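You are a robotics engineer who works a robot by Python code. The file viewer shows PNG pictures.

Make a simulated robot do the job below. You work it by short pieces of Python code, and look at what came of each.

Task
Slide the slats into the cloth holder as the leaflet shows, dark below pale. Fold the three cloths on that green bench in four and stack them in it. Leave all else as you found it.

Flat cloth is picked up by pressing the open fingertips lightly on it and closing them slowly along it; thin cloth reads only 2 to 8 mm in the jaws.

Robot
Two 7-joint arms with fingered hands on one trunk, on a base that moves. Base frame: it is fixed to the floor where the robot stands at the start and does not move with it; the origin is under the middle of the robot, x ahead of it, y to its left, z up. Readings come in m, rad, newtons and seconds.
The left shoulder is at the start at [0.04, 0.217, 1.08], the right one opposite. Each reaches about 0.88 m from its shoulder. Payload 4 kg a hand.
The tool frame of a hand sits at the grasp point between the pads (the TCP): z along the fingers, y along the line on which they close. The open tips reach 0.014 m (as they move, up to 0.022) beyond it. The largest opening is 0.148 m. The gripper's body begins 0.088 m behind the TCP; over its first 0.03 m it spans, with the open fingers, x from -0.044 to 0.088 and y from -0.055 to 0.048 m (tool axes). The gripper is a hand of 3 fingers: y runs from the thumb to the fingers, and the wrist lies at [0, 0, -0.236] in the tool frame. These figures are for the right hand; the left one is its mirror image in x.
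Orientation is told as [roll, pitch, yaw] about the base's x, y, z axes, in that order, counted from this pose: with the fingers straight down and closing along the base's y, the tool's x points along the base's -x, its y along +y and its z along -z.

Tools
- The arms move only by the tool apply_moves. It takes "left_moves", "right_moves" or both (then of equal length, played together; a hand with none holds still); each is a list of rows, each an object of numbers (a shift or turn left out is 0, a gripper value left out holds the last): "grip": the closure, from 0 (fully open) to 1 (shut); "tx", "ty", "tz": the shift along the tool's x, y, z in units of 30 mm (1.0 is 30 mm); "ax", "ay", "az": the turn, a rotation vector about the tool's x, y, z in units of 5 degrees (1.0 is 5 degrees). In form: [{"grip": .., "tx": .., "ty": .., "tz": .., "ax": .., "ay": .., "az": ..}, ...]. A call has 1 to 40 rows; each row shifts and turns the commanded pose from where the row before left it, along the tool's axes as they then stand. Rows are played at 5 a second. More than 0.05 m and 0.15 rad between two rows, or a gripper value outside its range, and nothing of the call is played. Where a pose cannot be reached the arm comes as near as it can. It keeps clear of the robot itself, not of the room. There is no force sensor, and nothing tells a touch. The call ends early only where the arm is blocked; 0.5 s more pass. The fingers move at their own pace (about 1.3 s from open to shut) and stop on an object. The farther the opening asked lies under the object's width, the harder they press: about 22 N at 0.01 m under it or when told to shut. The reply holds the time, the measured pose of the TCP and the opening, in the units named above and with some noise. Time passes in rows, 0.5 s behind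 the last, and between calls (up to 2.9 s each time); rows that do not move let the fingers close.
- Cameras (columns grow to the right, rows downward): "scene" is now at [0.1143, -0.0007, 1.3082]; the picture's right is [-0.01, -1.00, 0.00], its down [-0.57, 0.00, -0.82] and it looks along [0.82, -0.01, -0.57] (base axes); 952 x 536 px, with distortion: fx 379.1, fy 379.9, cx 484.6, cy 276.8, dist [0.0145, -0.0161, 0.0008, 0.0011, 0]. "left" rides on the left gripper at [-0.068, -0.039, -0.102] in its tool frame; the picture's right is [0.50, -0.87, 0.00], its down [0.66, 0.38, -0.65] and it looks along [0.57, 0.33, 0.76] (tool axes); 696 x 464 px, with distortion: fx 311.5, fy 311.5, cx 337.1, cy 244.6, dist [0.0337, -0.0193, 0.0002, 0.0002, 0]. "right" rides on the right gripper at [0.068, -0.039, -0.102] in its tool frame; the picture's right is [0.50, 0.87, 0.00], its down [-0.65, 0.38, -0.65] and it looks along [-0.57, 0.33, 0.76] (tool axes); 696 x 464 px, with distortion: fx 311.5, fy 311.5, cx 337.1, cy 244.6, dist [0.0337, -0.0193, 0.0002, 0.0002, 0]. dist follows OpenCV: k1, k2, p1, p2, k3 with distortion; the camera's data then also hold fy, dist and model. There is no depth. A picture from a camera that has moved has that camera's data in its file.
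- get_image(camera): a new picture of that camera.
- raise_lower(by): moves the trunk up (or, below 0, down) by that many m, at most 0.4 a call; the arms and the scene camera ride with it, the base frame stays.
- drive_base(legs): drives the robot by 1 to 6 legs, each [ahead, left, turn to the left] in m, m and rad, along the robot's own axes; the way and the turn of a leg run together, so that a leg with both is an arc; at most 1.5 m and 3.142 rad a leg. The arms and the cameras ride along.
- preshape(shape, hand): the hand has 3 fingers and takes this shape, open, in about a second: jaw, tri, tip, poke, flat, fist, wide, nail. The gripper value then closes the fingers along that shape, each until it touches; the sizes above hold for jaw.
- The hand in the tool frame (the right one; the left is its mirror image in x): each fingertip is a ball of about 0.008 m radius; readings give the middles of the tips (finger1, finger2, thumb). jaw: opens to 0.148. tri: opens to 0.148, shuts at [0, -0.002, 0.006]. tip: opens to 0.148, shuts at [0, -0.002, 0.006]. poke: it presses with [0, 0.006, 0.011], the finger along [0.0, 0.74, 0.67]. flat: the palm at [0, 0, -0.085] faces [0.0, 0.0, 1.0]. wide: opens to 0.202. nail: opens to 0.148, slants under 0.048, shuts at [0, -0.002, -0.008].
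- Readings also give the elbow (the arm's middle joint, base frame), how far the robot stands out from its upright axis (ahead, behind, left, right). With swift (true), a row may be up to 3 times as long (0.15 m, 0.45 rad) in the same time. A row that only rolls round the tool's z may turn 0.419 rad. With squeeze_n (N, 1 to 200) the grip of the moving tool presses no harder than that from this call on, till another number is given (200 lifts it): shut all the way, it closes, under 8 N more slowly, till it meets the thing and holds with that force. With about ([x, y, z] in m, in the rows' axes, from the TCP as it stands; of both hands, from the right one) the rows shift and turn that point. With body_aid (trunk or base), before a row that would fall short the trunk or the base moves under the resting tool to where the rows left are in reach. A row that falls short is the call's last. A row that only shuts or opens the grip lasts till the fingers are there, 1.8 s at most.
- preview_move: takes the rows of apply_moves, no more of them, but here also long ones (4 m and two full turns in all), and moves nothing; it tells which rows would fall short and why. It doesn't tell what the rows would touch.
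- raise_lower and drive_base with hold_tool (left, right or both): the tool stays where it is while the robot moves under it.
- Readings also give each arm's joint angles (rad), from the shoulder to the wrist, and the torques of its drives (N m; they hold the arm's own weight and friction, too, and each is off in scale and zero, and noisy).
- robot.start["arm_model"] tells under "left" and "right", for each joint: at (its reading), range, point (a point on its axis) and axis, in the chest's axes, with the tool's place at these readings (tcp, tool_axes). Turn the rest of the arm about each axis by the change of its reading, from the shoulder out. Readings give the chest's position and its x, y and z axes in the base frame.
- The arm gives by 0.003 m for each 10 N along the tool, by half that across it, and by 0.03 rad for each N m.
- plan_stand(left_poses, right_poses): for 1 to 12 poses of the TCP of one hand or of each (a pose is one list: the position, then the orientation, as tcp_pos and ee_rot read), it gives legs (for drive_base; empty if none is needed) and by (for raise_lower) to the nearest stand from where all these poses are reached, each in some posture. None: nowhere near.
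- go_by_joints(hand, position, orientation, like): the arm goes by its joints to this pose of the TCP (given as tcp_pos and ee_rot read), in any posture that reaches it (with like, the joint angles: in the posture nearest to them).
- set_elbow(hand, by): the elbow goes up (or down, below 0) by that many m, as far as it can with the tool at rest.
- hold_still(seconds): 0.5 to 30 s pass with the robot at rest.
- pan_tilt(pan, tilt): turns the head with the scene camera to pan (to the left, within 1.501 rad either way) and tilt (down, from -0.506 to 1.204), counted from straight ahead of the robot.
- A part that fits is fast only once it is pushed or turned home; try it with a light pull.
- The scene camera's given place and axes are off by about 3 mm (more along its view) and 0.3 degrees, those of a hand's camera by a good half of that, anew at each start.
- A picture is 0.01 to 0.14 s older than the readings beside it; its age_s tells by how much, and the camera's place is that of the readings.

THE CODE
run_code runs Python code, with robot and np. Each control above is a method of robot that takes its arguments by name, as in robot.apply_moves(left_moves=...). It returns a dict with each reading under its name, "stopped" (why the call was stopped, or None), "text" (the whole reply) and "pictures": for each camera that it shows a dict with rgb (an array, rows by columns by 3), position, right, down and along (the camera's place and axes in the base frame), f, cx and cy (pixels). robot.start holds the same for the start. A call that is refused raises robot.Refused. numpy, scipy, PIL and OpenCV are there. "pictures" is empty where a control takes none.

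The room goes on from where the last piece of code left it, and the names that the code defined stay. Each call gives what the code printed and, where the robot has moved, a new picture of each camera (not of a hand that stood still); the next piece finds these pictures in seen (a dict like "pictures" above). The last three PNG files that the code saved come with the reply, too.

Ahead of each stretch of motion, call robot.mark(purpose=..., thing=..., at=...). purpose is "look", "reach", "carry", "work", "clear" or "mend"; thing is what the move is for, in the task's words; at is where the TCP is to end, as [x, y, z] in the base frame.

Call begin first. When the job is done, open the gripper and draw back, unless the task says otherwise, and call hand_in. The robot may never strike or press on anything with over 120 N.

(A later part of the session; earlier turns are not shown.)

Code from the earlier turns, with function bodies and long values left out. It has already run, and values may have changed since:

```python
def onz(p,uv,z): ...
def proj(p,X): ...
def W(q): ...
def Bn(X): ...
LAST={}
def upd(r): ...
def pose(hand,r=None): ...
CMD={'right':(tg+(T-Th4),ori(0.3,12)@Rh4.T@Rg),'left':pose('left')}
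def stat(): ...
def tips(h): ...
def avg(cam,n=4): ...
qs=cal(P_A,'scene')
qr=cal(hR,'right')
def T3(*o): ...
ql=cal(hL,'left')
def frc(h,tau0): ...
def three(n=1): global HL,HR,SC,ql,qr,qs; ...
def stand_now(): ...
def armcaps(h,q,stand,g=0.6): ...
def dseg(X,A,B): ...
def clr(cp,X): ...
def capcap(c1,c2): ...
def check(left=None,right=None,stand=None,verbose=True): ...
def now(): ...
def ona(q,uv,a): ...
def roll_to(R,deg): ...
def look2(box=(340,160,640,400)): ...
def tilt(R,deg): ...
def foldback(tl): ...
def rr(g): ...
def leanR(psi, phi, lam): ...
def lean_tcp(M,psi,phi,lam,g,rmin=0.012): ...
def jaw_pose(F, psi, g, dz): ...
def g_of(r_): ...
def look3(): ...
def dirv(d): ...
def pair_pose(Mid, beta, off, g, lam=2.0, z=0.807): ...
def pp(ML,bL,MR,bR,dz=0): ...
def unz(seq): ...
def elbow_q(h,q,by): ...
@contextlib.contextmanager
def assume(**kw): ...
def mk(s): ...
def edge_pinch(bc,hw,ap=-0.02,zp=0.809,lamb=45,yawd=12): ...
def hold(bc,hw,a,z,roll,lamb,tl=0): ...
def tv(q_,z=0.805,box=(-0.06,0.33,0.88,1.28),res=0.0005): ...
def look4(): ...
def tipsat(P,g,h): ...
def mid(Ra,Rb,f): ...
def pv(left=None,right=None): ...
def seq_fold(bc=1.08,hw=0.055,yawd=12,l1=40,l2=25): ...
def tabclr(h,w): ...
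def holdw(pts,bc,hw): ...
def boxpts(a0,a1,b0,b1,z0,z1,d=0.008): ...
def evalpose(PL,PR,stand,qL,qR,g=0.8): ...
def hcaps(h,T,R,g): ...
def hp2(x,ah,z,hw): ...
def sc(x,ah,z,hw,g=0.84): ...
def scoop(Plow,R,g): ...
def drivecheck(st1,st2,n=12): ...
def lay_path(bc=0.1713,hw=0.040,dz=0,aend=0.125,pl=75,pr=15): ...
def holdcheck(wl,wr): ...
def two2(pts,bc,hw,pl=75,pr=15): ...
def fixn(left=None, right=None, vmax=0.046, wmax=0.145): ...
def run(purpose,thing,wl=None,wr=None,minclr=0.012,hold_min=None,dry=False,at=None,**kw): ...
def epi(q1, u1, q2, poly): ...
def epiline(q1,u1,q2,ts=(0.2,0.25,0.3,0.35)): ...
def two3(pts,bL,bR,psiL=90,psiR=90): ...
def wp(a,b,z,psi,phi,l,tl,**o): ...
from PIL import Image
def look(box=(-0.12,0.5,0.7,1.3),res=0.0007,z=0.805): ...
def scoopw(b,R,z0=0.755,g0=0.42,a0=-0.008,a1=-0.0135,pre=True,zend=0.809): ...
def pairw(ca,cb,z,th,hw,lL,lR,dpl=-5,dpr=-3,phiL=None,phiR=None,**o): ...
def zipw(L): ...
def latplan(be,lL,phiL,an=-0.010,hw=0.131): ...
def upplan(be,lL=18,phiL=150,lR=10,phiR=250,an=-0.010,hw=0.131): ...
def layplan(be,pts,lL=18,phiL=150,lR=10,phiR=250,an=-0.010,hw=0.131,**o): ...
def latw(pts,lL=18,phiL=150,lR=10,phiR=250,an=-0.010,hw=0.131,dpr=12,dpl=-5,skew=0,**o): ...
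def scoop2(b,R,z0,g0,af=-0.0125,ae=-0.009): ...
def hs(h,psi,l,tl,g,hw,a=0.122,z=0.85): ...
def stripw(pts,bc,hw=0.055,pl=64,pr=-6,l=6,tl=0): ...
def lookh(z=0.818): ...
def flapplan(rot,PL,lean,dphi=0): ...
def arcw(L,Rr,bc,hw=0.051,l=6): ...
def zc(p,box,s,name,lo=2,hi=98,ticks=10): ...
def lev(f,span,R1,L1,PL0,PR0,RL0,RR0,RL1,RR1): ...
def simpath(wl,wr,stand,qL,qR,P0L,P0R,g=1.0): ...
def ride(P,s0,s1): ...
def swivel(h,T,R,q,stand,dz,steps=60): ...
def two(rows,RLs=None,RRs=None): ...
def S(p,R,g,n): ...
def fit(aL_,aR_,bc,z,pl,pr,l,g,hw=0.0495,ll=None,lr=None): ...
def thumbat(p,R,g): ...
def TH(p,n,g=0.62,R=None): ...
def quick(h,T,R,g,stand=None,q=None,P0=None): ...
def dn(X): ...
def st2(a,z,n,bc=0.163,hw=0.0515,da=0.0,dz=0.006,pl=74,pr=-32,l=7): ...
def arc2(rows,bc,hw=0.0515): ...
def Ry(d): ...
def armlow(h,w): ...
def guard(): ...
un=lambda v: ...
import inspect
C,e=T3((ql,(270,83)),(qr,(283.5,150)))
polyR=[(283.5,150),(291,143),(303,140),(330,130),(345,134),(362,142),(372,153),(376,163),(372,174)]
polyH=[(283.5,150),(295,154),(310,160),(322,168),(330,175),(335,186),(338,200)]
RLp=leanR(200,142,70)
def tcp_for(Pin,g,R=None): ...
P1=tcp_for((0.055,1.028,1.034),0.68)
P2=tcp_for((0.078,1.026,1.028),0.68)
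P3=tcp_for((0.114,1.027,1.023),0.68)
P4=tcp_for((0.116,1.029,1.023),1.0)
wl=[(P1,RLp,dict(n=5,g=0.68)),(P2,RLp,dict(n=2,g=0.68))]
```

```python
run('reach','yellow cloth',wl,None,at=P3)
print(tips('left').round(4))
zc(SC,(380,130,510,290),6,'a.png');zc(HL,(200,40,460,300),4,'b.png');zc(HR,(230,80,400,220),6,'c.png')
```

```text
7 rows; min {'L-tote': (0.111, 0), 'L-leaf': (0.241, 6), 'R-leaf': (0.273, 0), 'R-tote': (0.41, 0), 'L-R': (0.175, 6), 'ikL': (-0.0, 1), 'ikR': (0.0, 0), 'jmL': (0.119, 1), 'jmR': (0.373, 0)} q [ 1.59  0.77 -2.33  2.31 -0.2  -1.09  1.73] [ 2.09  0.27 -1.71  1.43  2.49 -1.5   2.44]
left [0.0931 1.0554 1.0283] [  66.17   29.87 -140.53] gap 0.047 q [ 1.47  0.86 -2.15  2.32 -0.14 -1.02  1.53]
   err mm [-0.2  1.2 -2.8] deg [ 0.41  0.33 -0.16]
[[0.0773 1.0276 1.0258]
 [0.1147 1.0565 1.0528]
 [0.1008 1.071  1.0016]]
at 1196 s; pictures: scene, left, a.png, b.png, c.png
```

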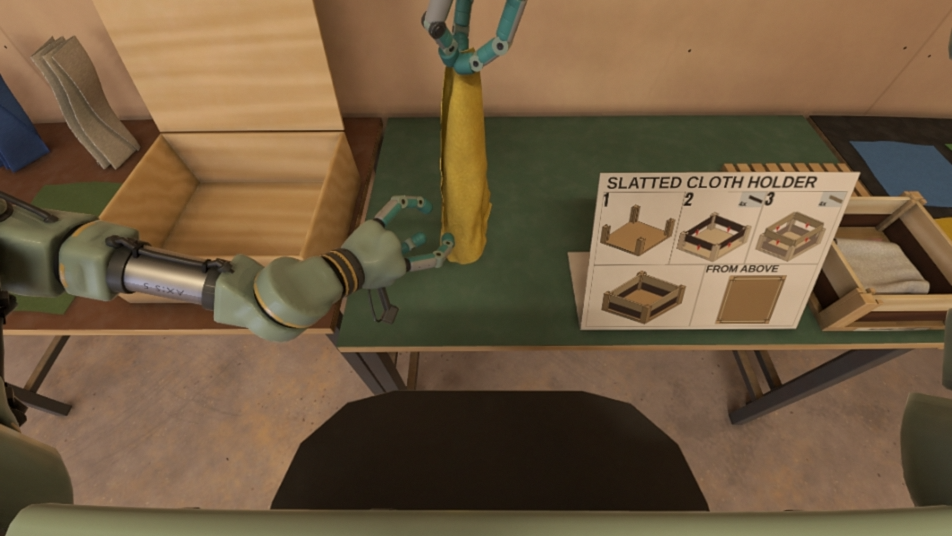

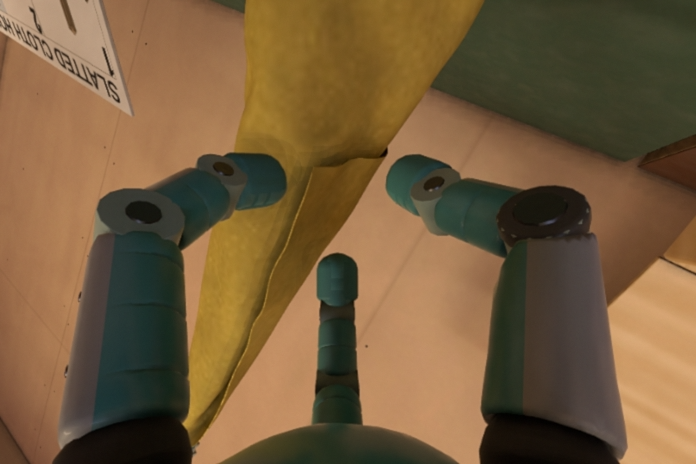

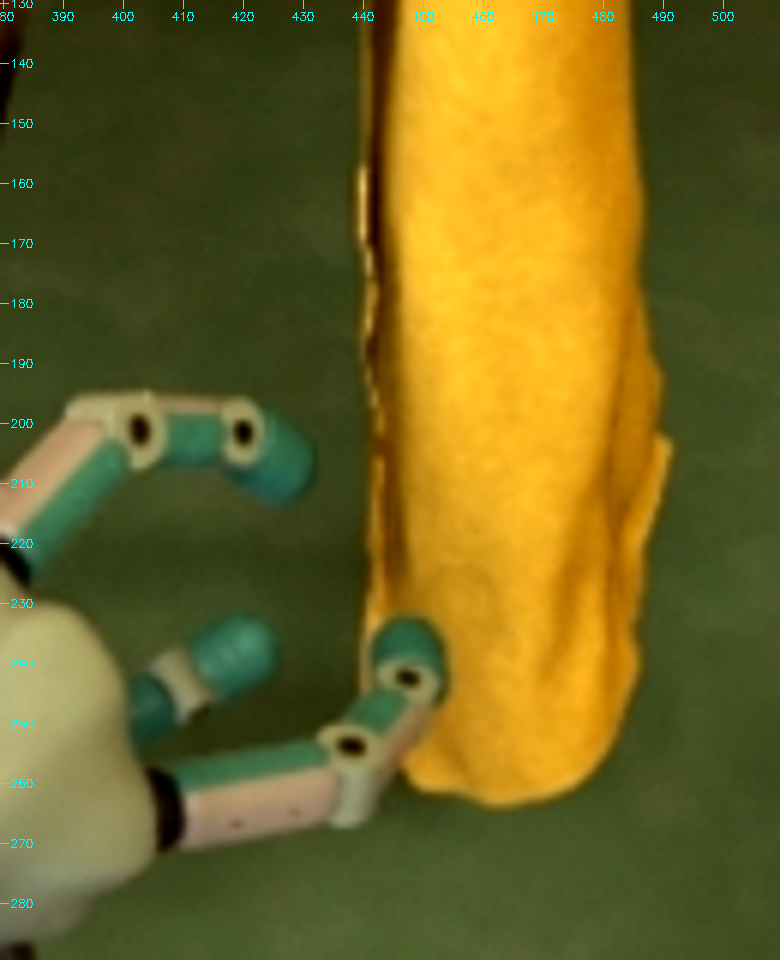

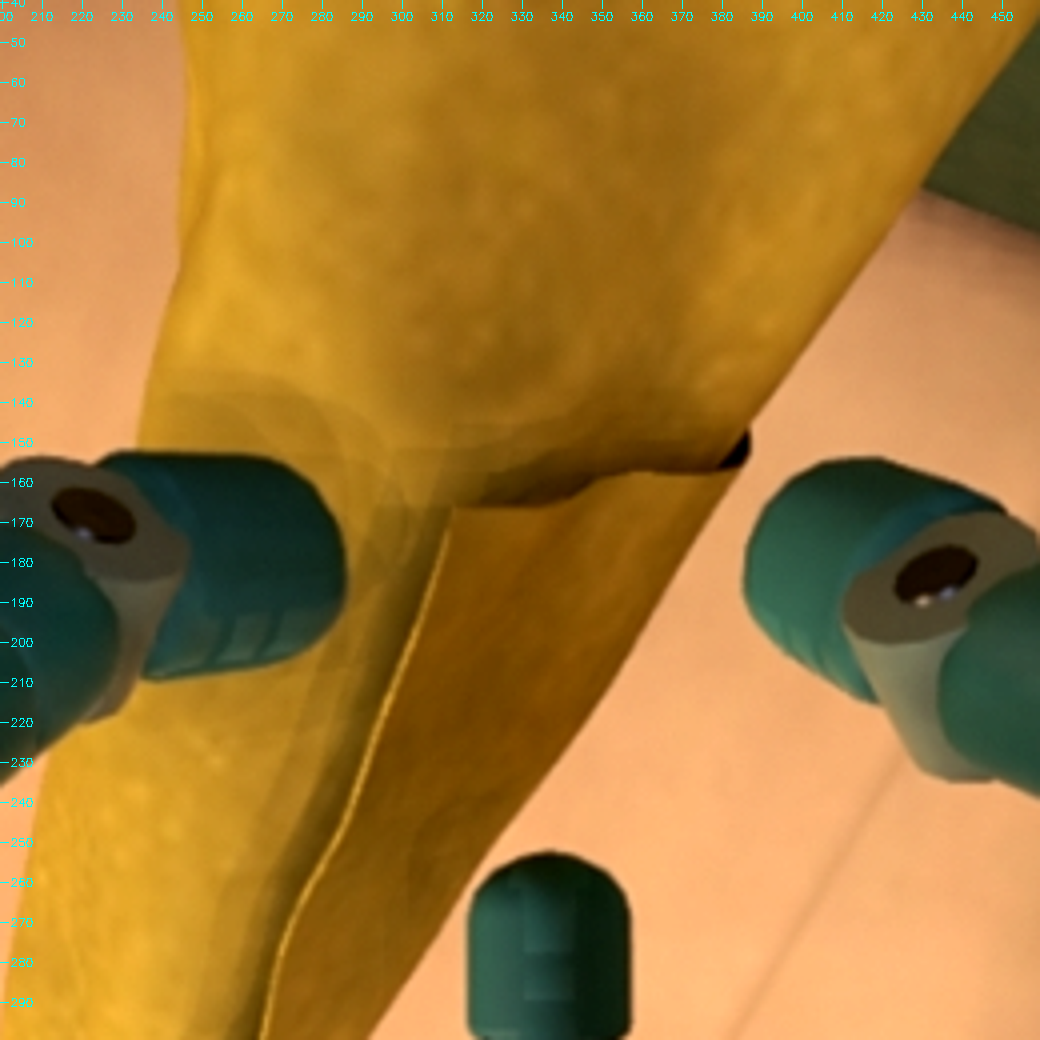

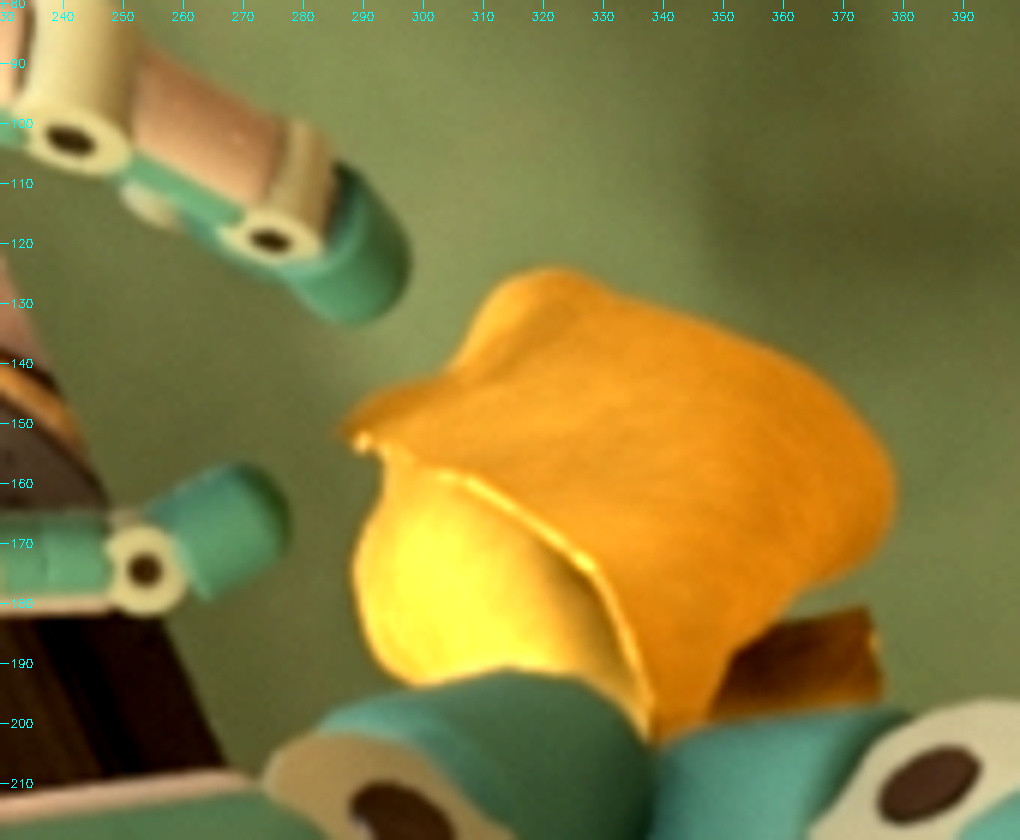

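```python
C,e=T3((ql,(312,166.5)),(qr,(285,152)));print(C,e)
tp=tips('left');print(proj(qr,W(tp[0])),proj(qs,W(tp[0])),proj(ql,W(tp[0])))
for P in [(0.097,1.026,1.023),(0.105,1.027,1.022),(0.113,1.028,1.022)]:
    print(P,proj(qr,W(np.array(P))),proj(qs,W(np.array(P))))
```

```text
[0.0974 1.0325 1.0125] [array([3. , 1.2]), array([-0.2,  1.2])]
[268.6547 164.3322] [446.1761 238.2169] [266.2978 186.3321]
(0.097, 1.026, 1.023) [285.6446 159.3481] [447.9946 229.6598]
(0.105, 1.027, 1.022) [291.9194 155.9412] [447.6818 226.2437]
(0.113, 1.028, 1.022) [298.1203 152.5709] [447.323  222.4662]
at 1196 s; pictures: none, as the robot has not moved
```

```python
off=np.array([0,-0.001,0.002])
wl=[(tcp_for((0.096,1.0225,1.023),0.68)+off,RLp,dict(n=2,g=0.68)),(tcp_for((0.113,1.026,1.022),0.68)+off,RLp,dict(n=2,g=0.68))]
run('reach','yellow cloth',wl,None)
print(tips('left').round(4))
zc(SC,(380,130,510,290),6,'a.png');zc(HL,(200,40,460,300),4,'b.png');zc(HR,(230,80,400,220),6,'c.png')
```

```text
4 rows; min {'L-tote': (0.152, 3), 'L-leaf': (0.232, 1), 'R-leaf': (0.272, 0), 'R-tote': (0.41, 0), 'L-R': (0.173, 1), 'ikL': (-0.0, 1), 'ikR': (0.0, 0), 'jmL': (0.237, 0), 'jmR': (0.37, 0)} q [ 1.48  0.82 -2.13  2.19 -0.17 -0.9   1.55] [ 2.09  0.27 -1.71  1.43  2.49 -1.5   2.44]
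left [0.1279 1.0534 1.024 ] [  66.17   29.81 -140.5 ] gap 0.047 q [ 1.49  0.82 -2.14  2.2  -0.17 -0.91  1.56]
   err mm [-0.5  0.2 -3.1] deg [ 0.37  0.37 -0.13]
[[0.1121 1.0255 1.0216]
 [0.1495 1.0546 1.0485]
 [0.1356 1.069  0.9973]]
at 1198 s; pictures: scene, left, a.png, b.png, c.png
```

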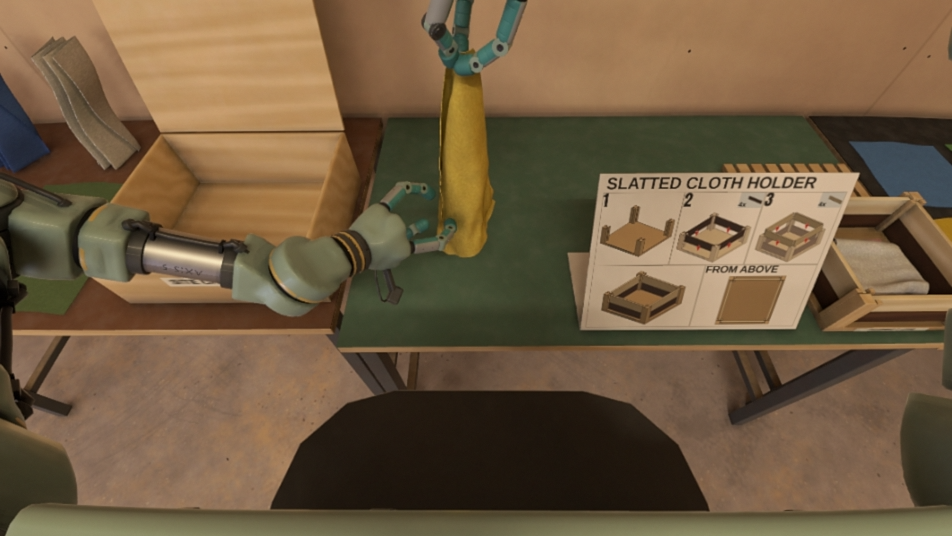

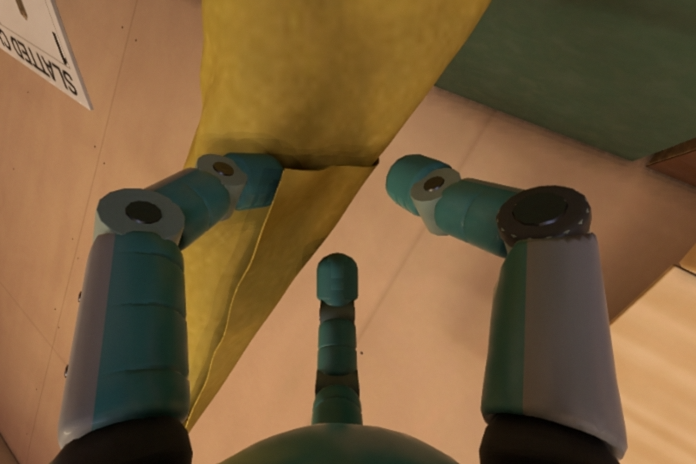

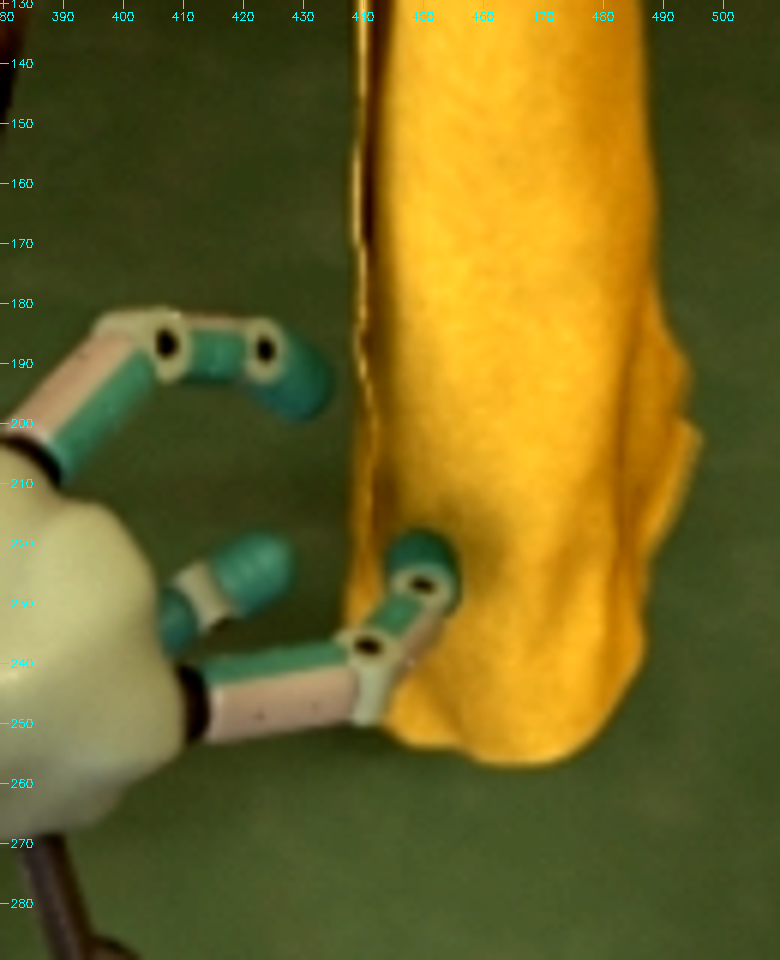

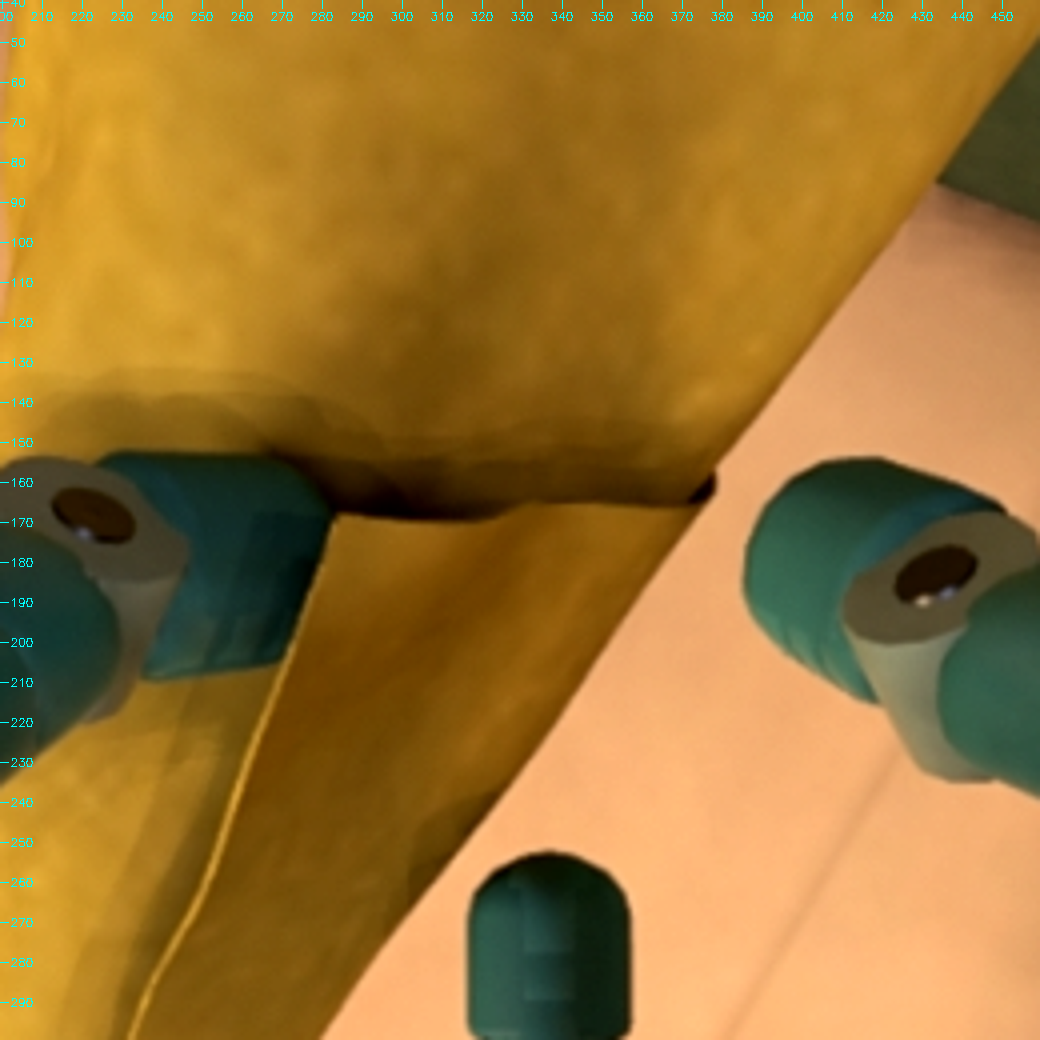

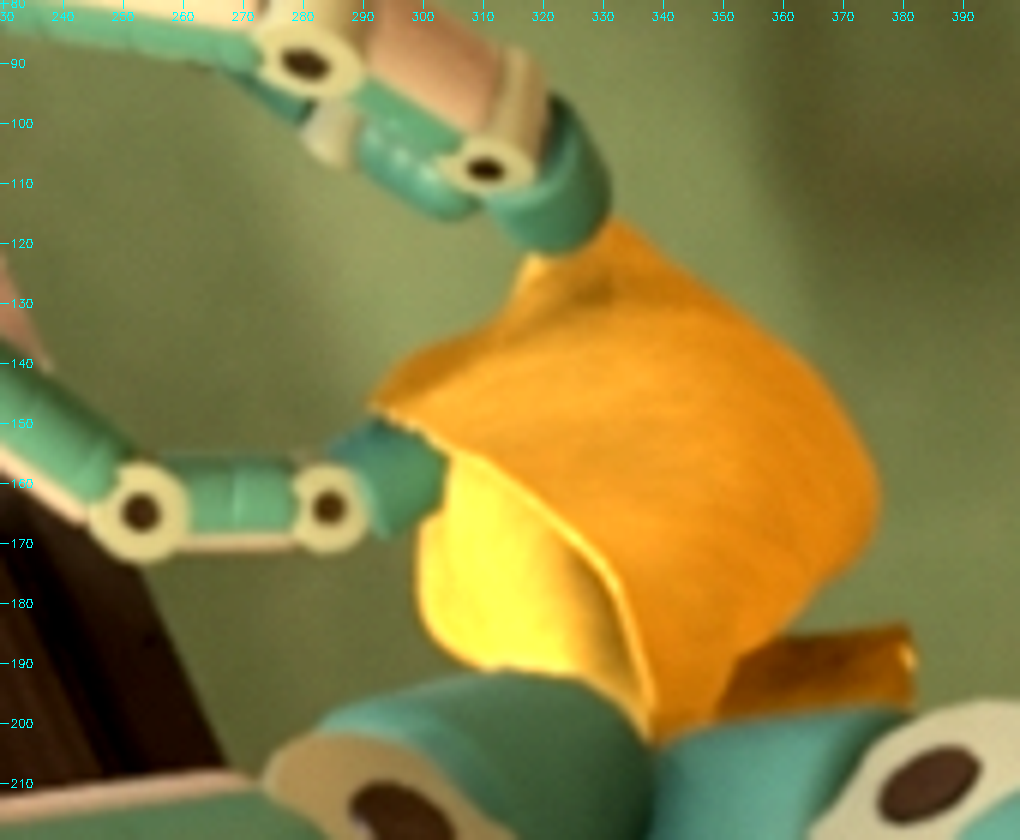

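```python
print(T3((ql,(283,167)),(qr,(291.5,147))))
off=np.array([0.0005,-0.0005,0.003])
wl=[(tcp_for((0.119,1.033,1.022),0.70)+off,RLp,dict(n=2,g=0.70)),(tcp_for((0.119,1.036,1.022),0.85)+off,RLp,dict(n=2,g=0.88)),(tcp_for((0.119,1.037,1.022),0.97)+off,RLp,dict(n=2,g=1.0)),(None,None,dict(n=2,g=1.0))]
run('reach','yellow cloth',wl,None)
print(tips('left').round(4))
zc(SC,(380,130,510,290),6,'a.png');zc(HL,(200,40,460,300),4,'b.png');zc(HR,(230,80,400,220),6,'c.png')
```

```text
(array([0.1062, 1.035 , 1.0104]), [array([4.1, 1.7]), array([-0.3,  1.3])])
8 rows; min {'L-tote': (0.146, 1), 'L-leaf': (0.236, 0), 'R-leaf': (0.274, 0), 'R-tote': (0.411, 0), 'L-R': (0.176, 0), 'ikL': (-0.0, 0), 'ikR': (0.0, 0), 'jmL': (0.302, 5), 'jmR': (0.373, 0)} q [ 1.47  0.8  -2.14  2.21 -0.16 -0.94  1.56] [ 2.09  0.27 -1.71  1.43  2.49 -1.49  2.44]
left [0.1215 1.0504 1.0246] [  66.27   29.88 -140.36] gap 0.0001 q [ 1.48  0.82 -2.13  2.22 -0.15 -0.94  1.54]
   err mm [ 0.   2.5 -2.7] deg [ 0.34  0.27 -0.05]
[[0.1213 1.0387 1.0223]
 [0.1329 1.0473 1.0287]
 [0.127  1.0513 1.0165]]
at 1202 s; pictures: scene, left, a.png, b.png, c.png
```

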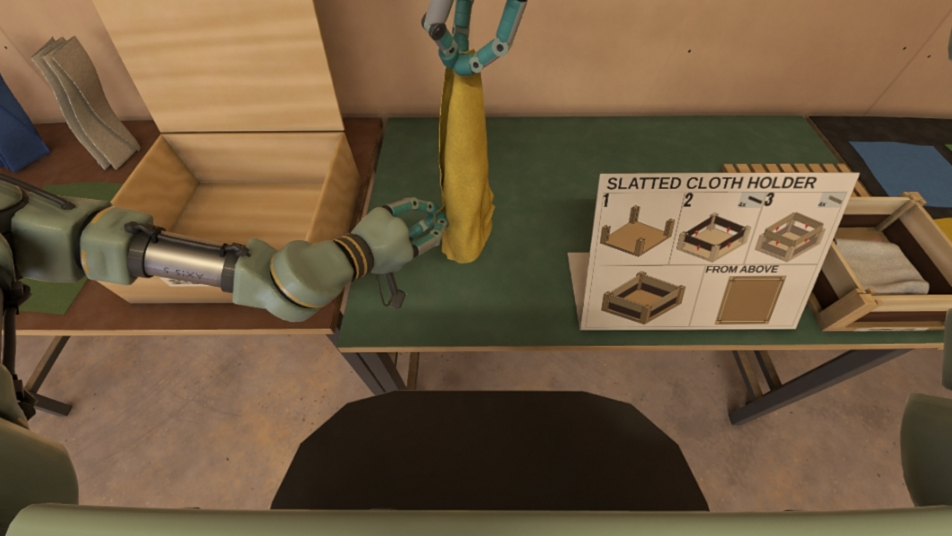

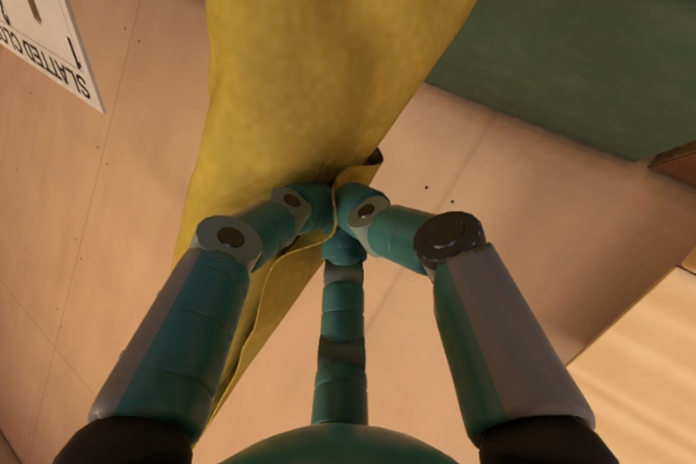

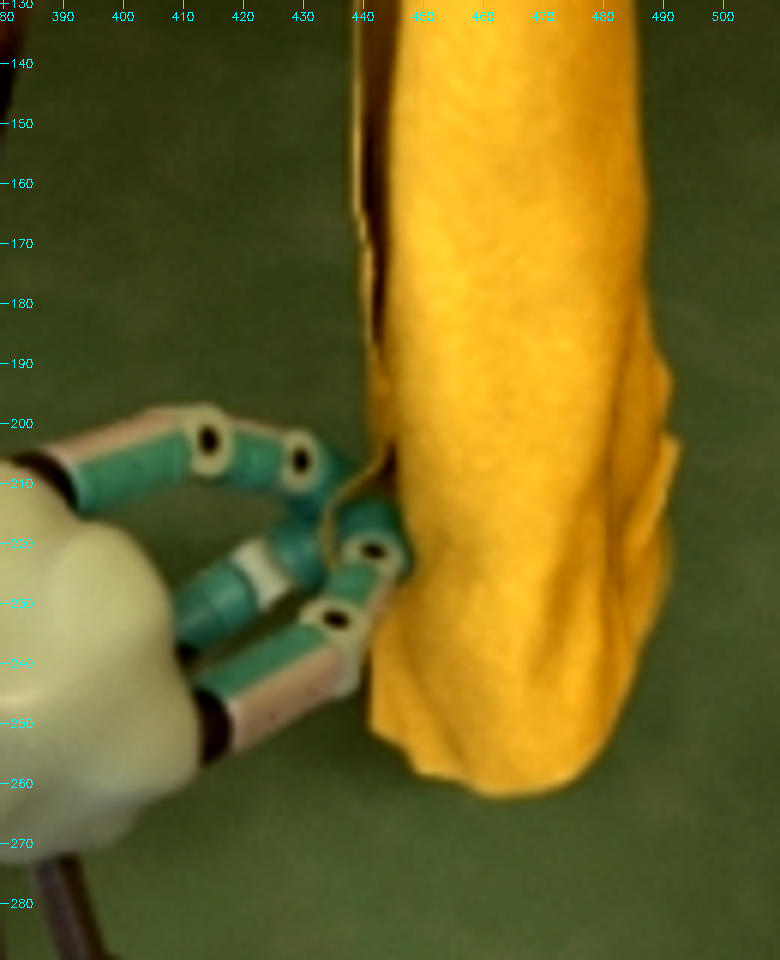

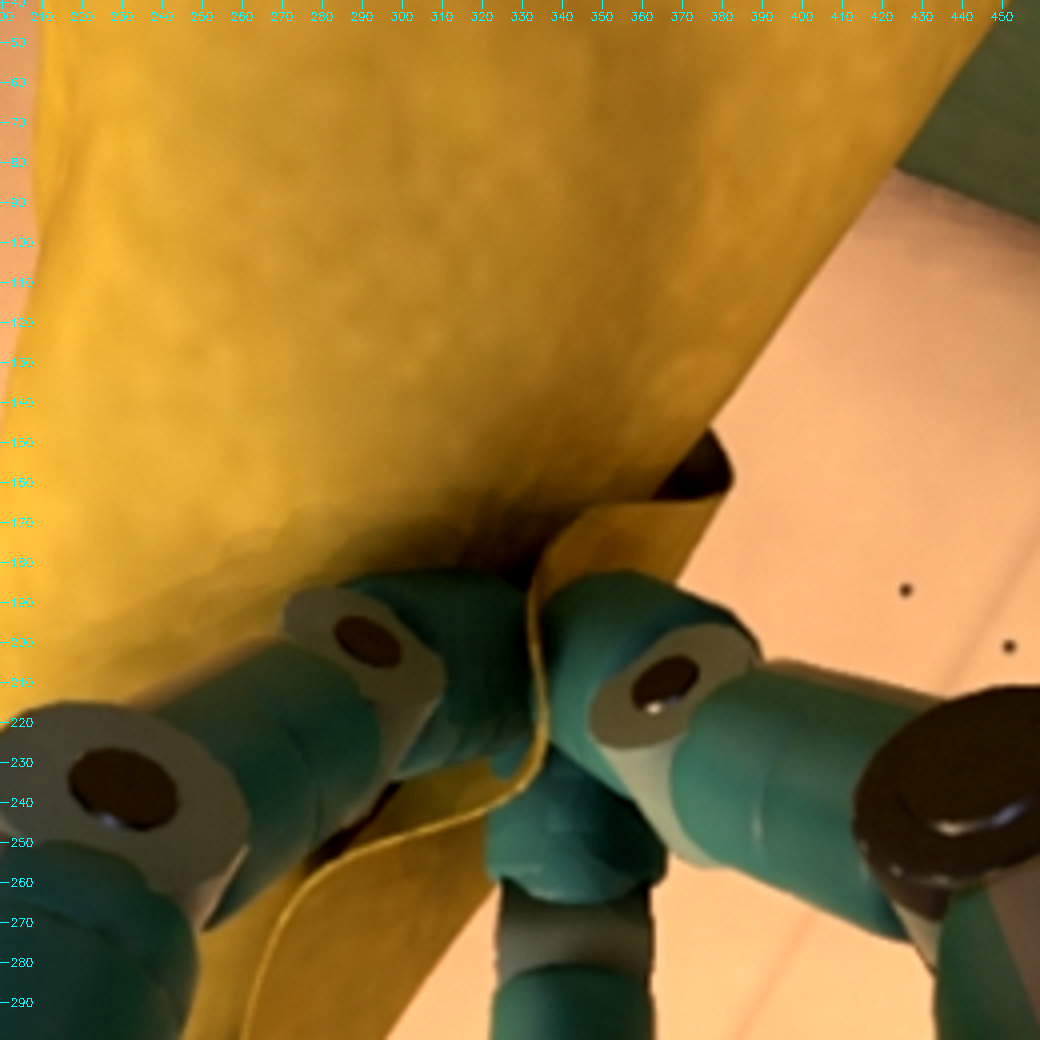

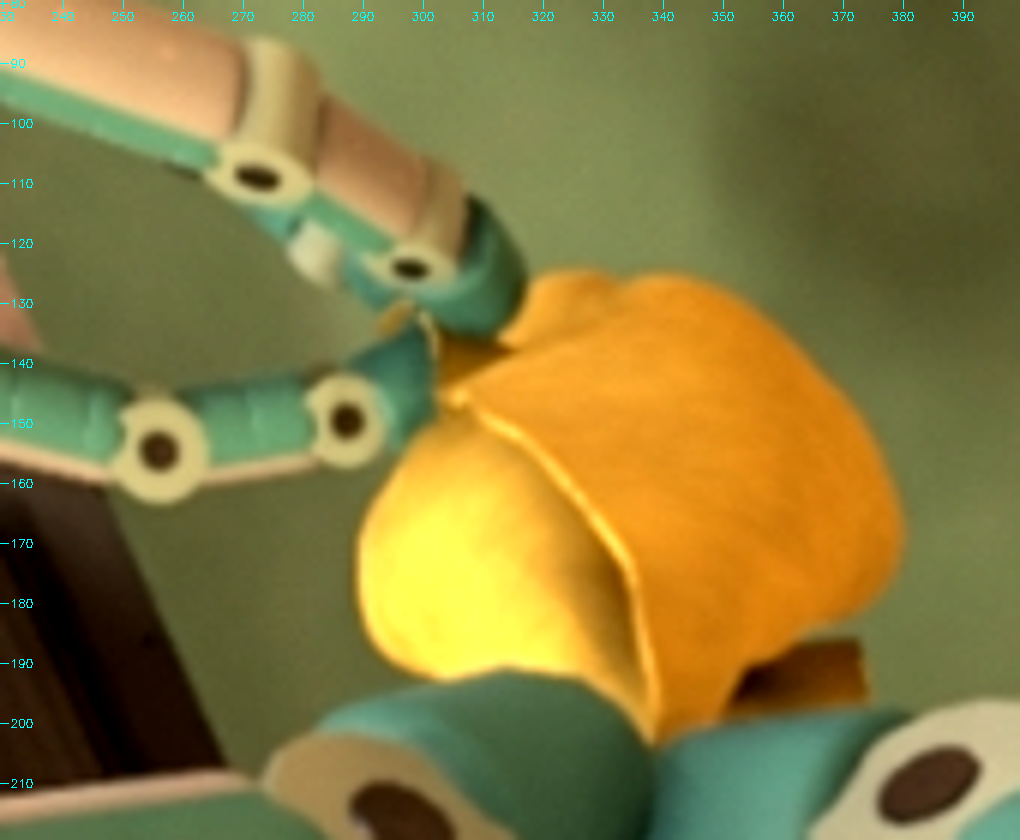

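```python
three(4)
zc(HR,(275,110,335,165),16,'c.png');zc(SC,(415,190,465,250),16,'a.png')
polyL=[(350,165),(340,172),(333,183),(332,195),(335,215),(334,230),(326,239),(300,248),(280,258),(268,275),(260,300)]
T,R=pose('left')
for u in [(293,135),(296,131.5),(300,132),(302,138),(303,145)]:
    X,d=epi(qr,u,ql,polyL);print(u,X,d,(R.T@(X-T)).round(4),proj(qs,W(X)).round(1))
print(np.array(LAST['left_fingertips']).round(4))
```

```text
(293, 135) [0.1142 1.0474 1.0158] 0.1 [-0.011  -0.0045 -0.0005] [435.7 225.1]
(296, 131.5) [0.1194 1.0494 1.0229] 0.1 [-0.0028 -0.0006 -0.0003] [434.2 219.7]
(300, 132) [0.1241 1.047  1.0335] 0.2 [0.0043 0.0088 0.0008] [435.2 213. ]
(302, 138) [0.1224 1.0411 1.0129] 0.1 [-0.0104 -0.0038  0.0102] [440.1 222.5]
(303, 145) [0.1233 1.0335 1.0498] 0.2 [0.0044 0.03   0.0023] [442.7 206.1]
[[-0.0078  0.0052  0.0074]
 [ 0.0079  0.004   0.0088]
 [ 0.0001 -0.0075  0.0064]]
at 1202 s; pictures: c.png, a.png
```

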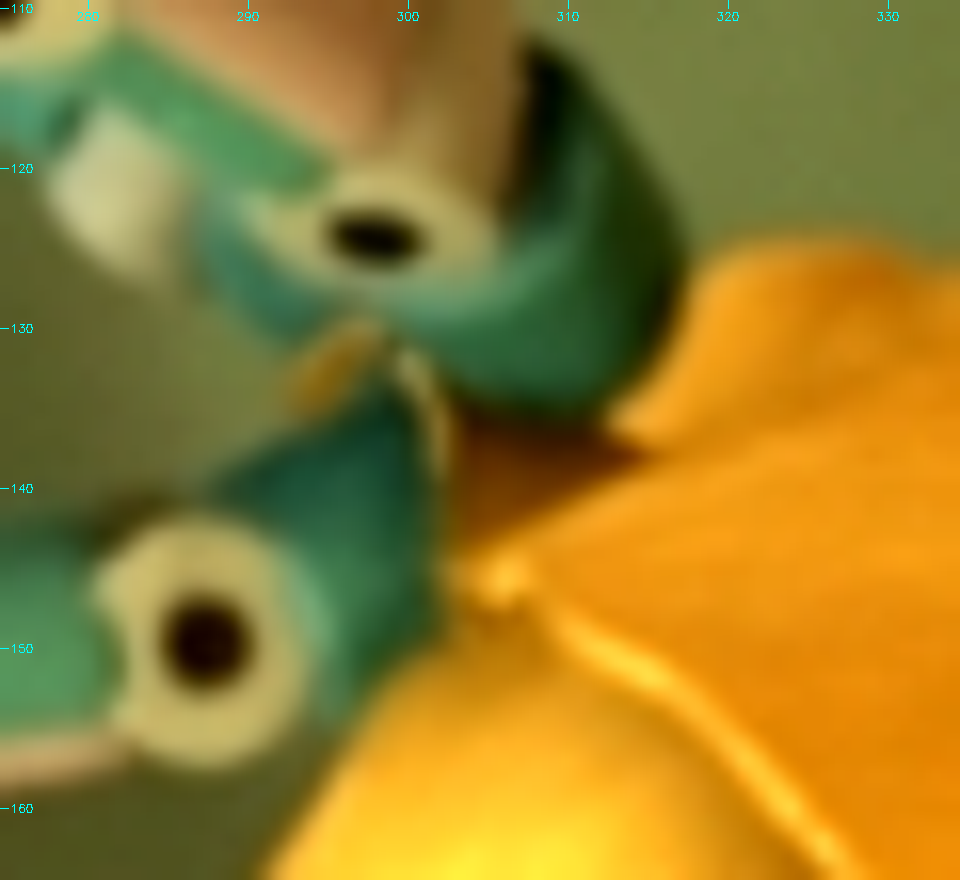

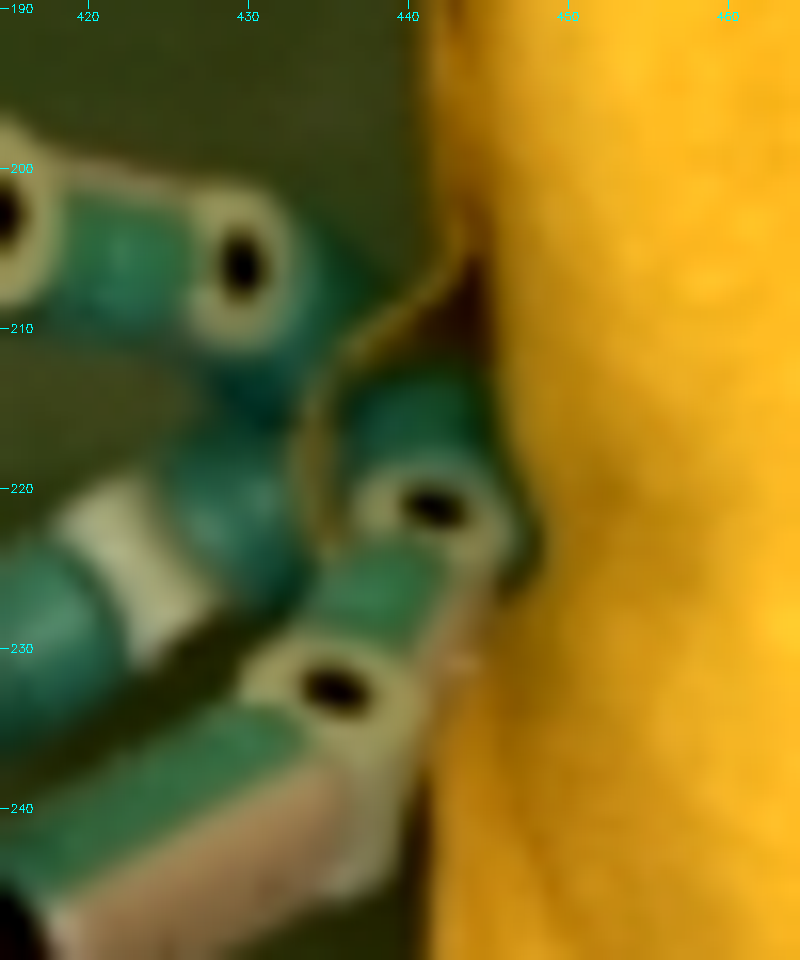

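```python
PR0,RR0=CMD['right'];PL0,RL0=CMD['left']
R1=np.array([-0.012,1.175,1.112]);L1=np.array([0.238,1.175,1.112]);RR1=leanR(-75,250,10);RL1=leanR(100,150,18)
ws=[lev(f,sp,R1,L1,PL0,PR0,RL0,RR0,RL1,RR1) for f,sp in ((0.15,0.245),(0.3,0.243),(0.5,0.243),(0.7,0.245),(0.85,0.248),(1,0.25))]
wl=[w[0] for w in ws];wr=[w[1] for w in ws]
for w in wl+wr: w[2]['n']=3
for a_,b_ in zip(wl,wr): print(a_[0].round(3),b_[0].round(3))
run('work','yellow cloth',wl,wr,dry=True)
```

```text
[0.149 1.07  1.025] [0.107 1.023 1.262]
[0.175 1.091 1.029] [0.076 1.048 1.247]
[0.204 1.117 1.043] [0.039 1.082 1.218]
[0.226 1.141 1.066] [0.01  1.118 1.18 ]
[0.236 1.158 1.088] [-0.005  1.146  1.147]
[0.238 1.175 1.112] [-0.012  1.175  1.112]
18 rows; min {'L-tote': (0.088, 6), 'L-leaf': (0.252, 0), 'R-leaf': (0.271, 0), 'R-tote': (0.203, 17), 'L-R': (0.055, 17), 'ikL': (-0.0, 6), 'ikR': (-0.0, 11), 'jmL': (0.031, 14), 'jmR': (0.179, 17)} q [ 2.14  0.43 -2.53  1.39 -1.09  0.9   0.45] [ 1.82 -0.22 -1.65  1.51  2.2  -1.54  1.91]
dry ok
at 1202 s; pictures: scene
```

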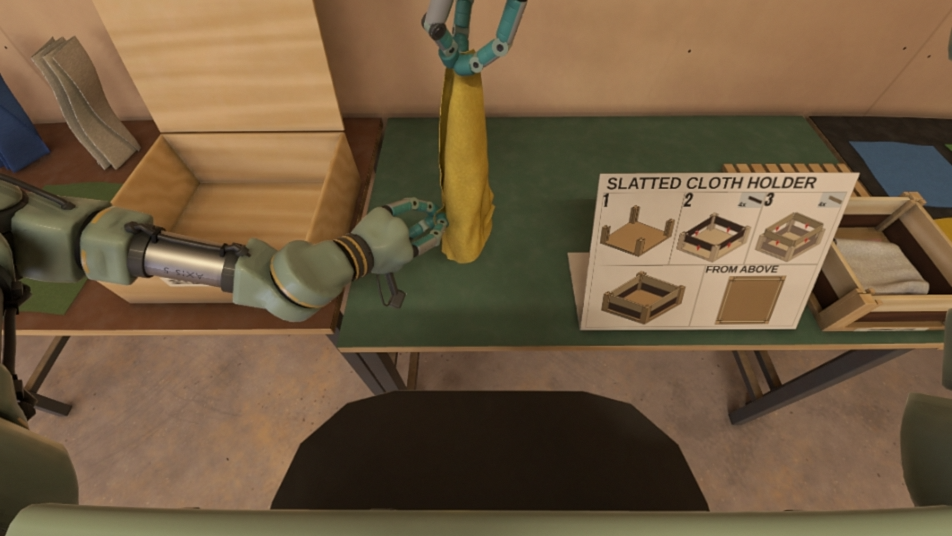

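```python
ok=run('work','yellow cloth',wl,wr)
if ok:
    upd(robot.hold_still(seconds=1.0));three(3)
Image.fromarray(SC['rgb']).save('a.png');Image.fromarray(HL['rgb']).save('b.png');Image.fromarray(HR['rgb']).save('c.png')
```

```text
18 rows; min {'L-tote': (0.088, 6), 'L-leaf': (0.252, 0), 'R-leaf': (0.271, 0), 'R-tote': (0.203, 17), 'L-R': (0.055, 17), 'ikL': (-0.0, 6), 'ikR': (-0.0, 11), 'jmL': (0.031, 14), 'jmR': (0.179, 17)} q [ 2.14  0.43 -2.53  1.39 -1.09  0.9   0.45] [ 1.82 -0.22 -1.65  1.51  2.2  -1.54  1.91]
left [0.2378 1.1757 1.1113] [-13.84  11.12  98.45] gap 0.0001 q [ 2.05  0.54 -2.27  1.41 -1.42  1.09  0.54]
   err mm [-0.2  0.7 -0.7] deg [ 0.31  0.18 -0.17]
right [-0.0133  1.1727  1.1107] [  6.22   8.19 -74.71] gap 0.008 q [ 1.85 -0.22 -1.66  1.54  2.2  -1.53  1.93]
   err mm [-1.3 -2.3 -1.3] deg [ 0.13 -0.43 -0.19]
at 1210 s; pictures: scene, right, left, a.png, b.png, c.png
```

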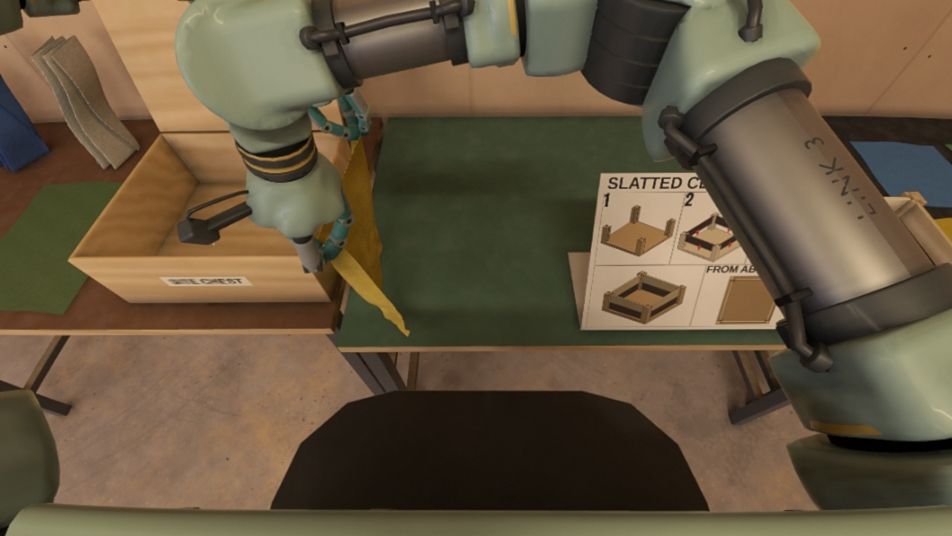

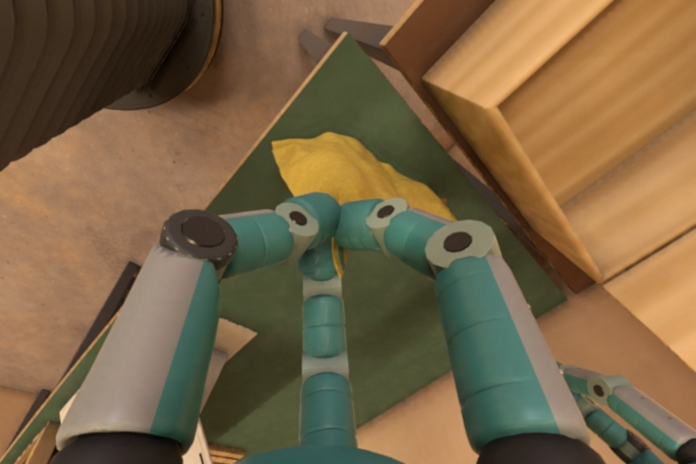

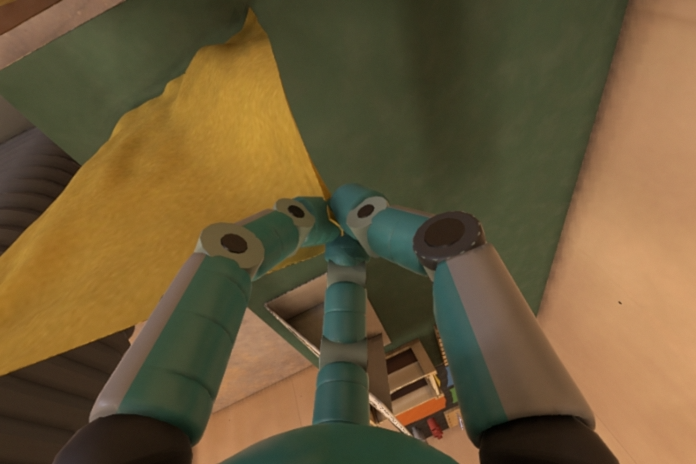

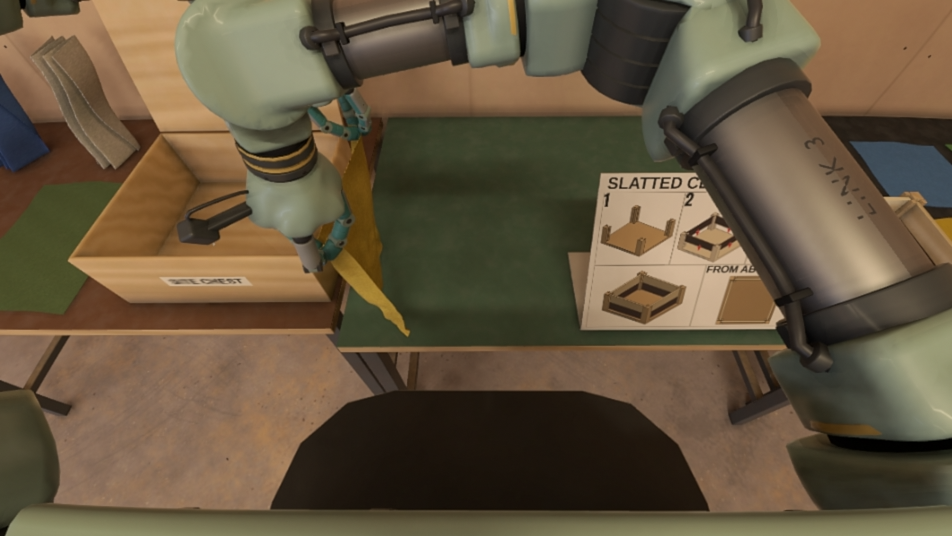

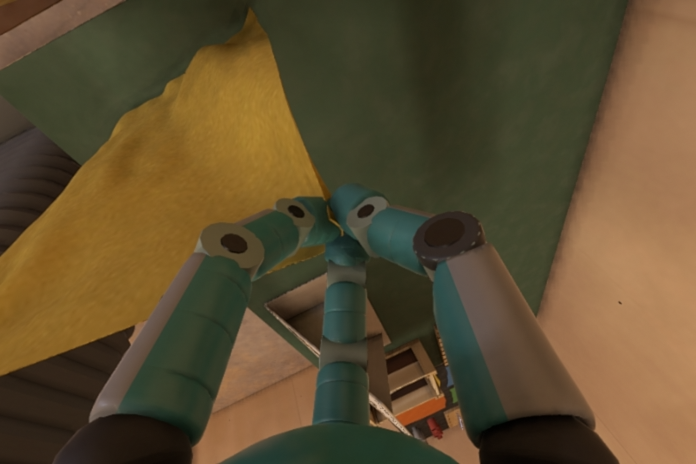

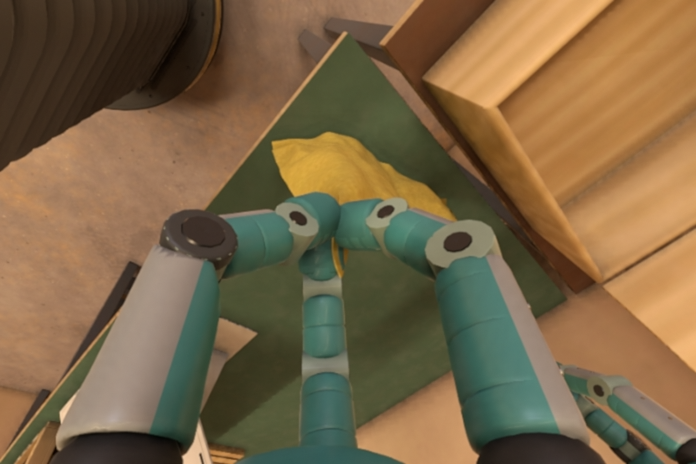

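```python
zc(SC,(320,130,440,350),5,'a.png');zc(HL,(60,0,360,260),3.6,'b.png');zc(HR,(255,110,475,290),5,'c.png')
```

```text
at 1210 s; pictures: a.png, b.png, c.png
```

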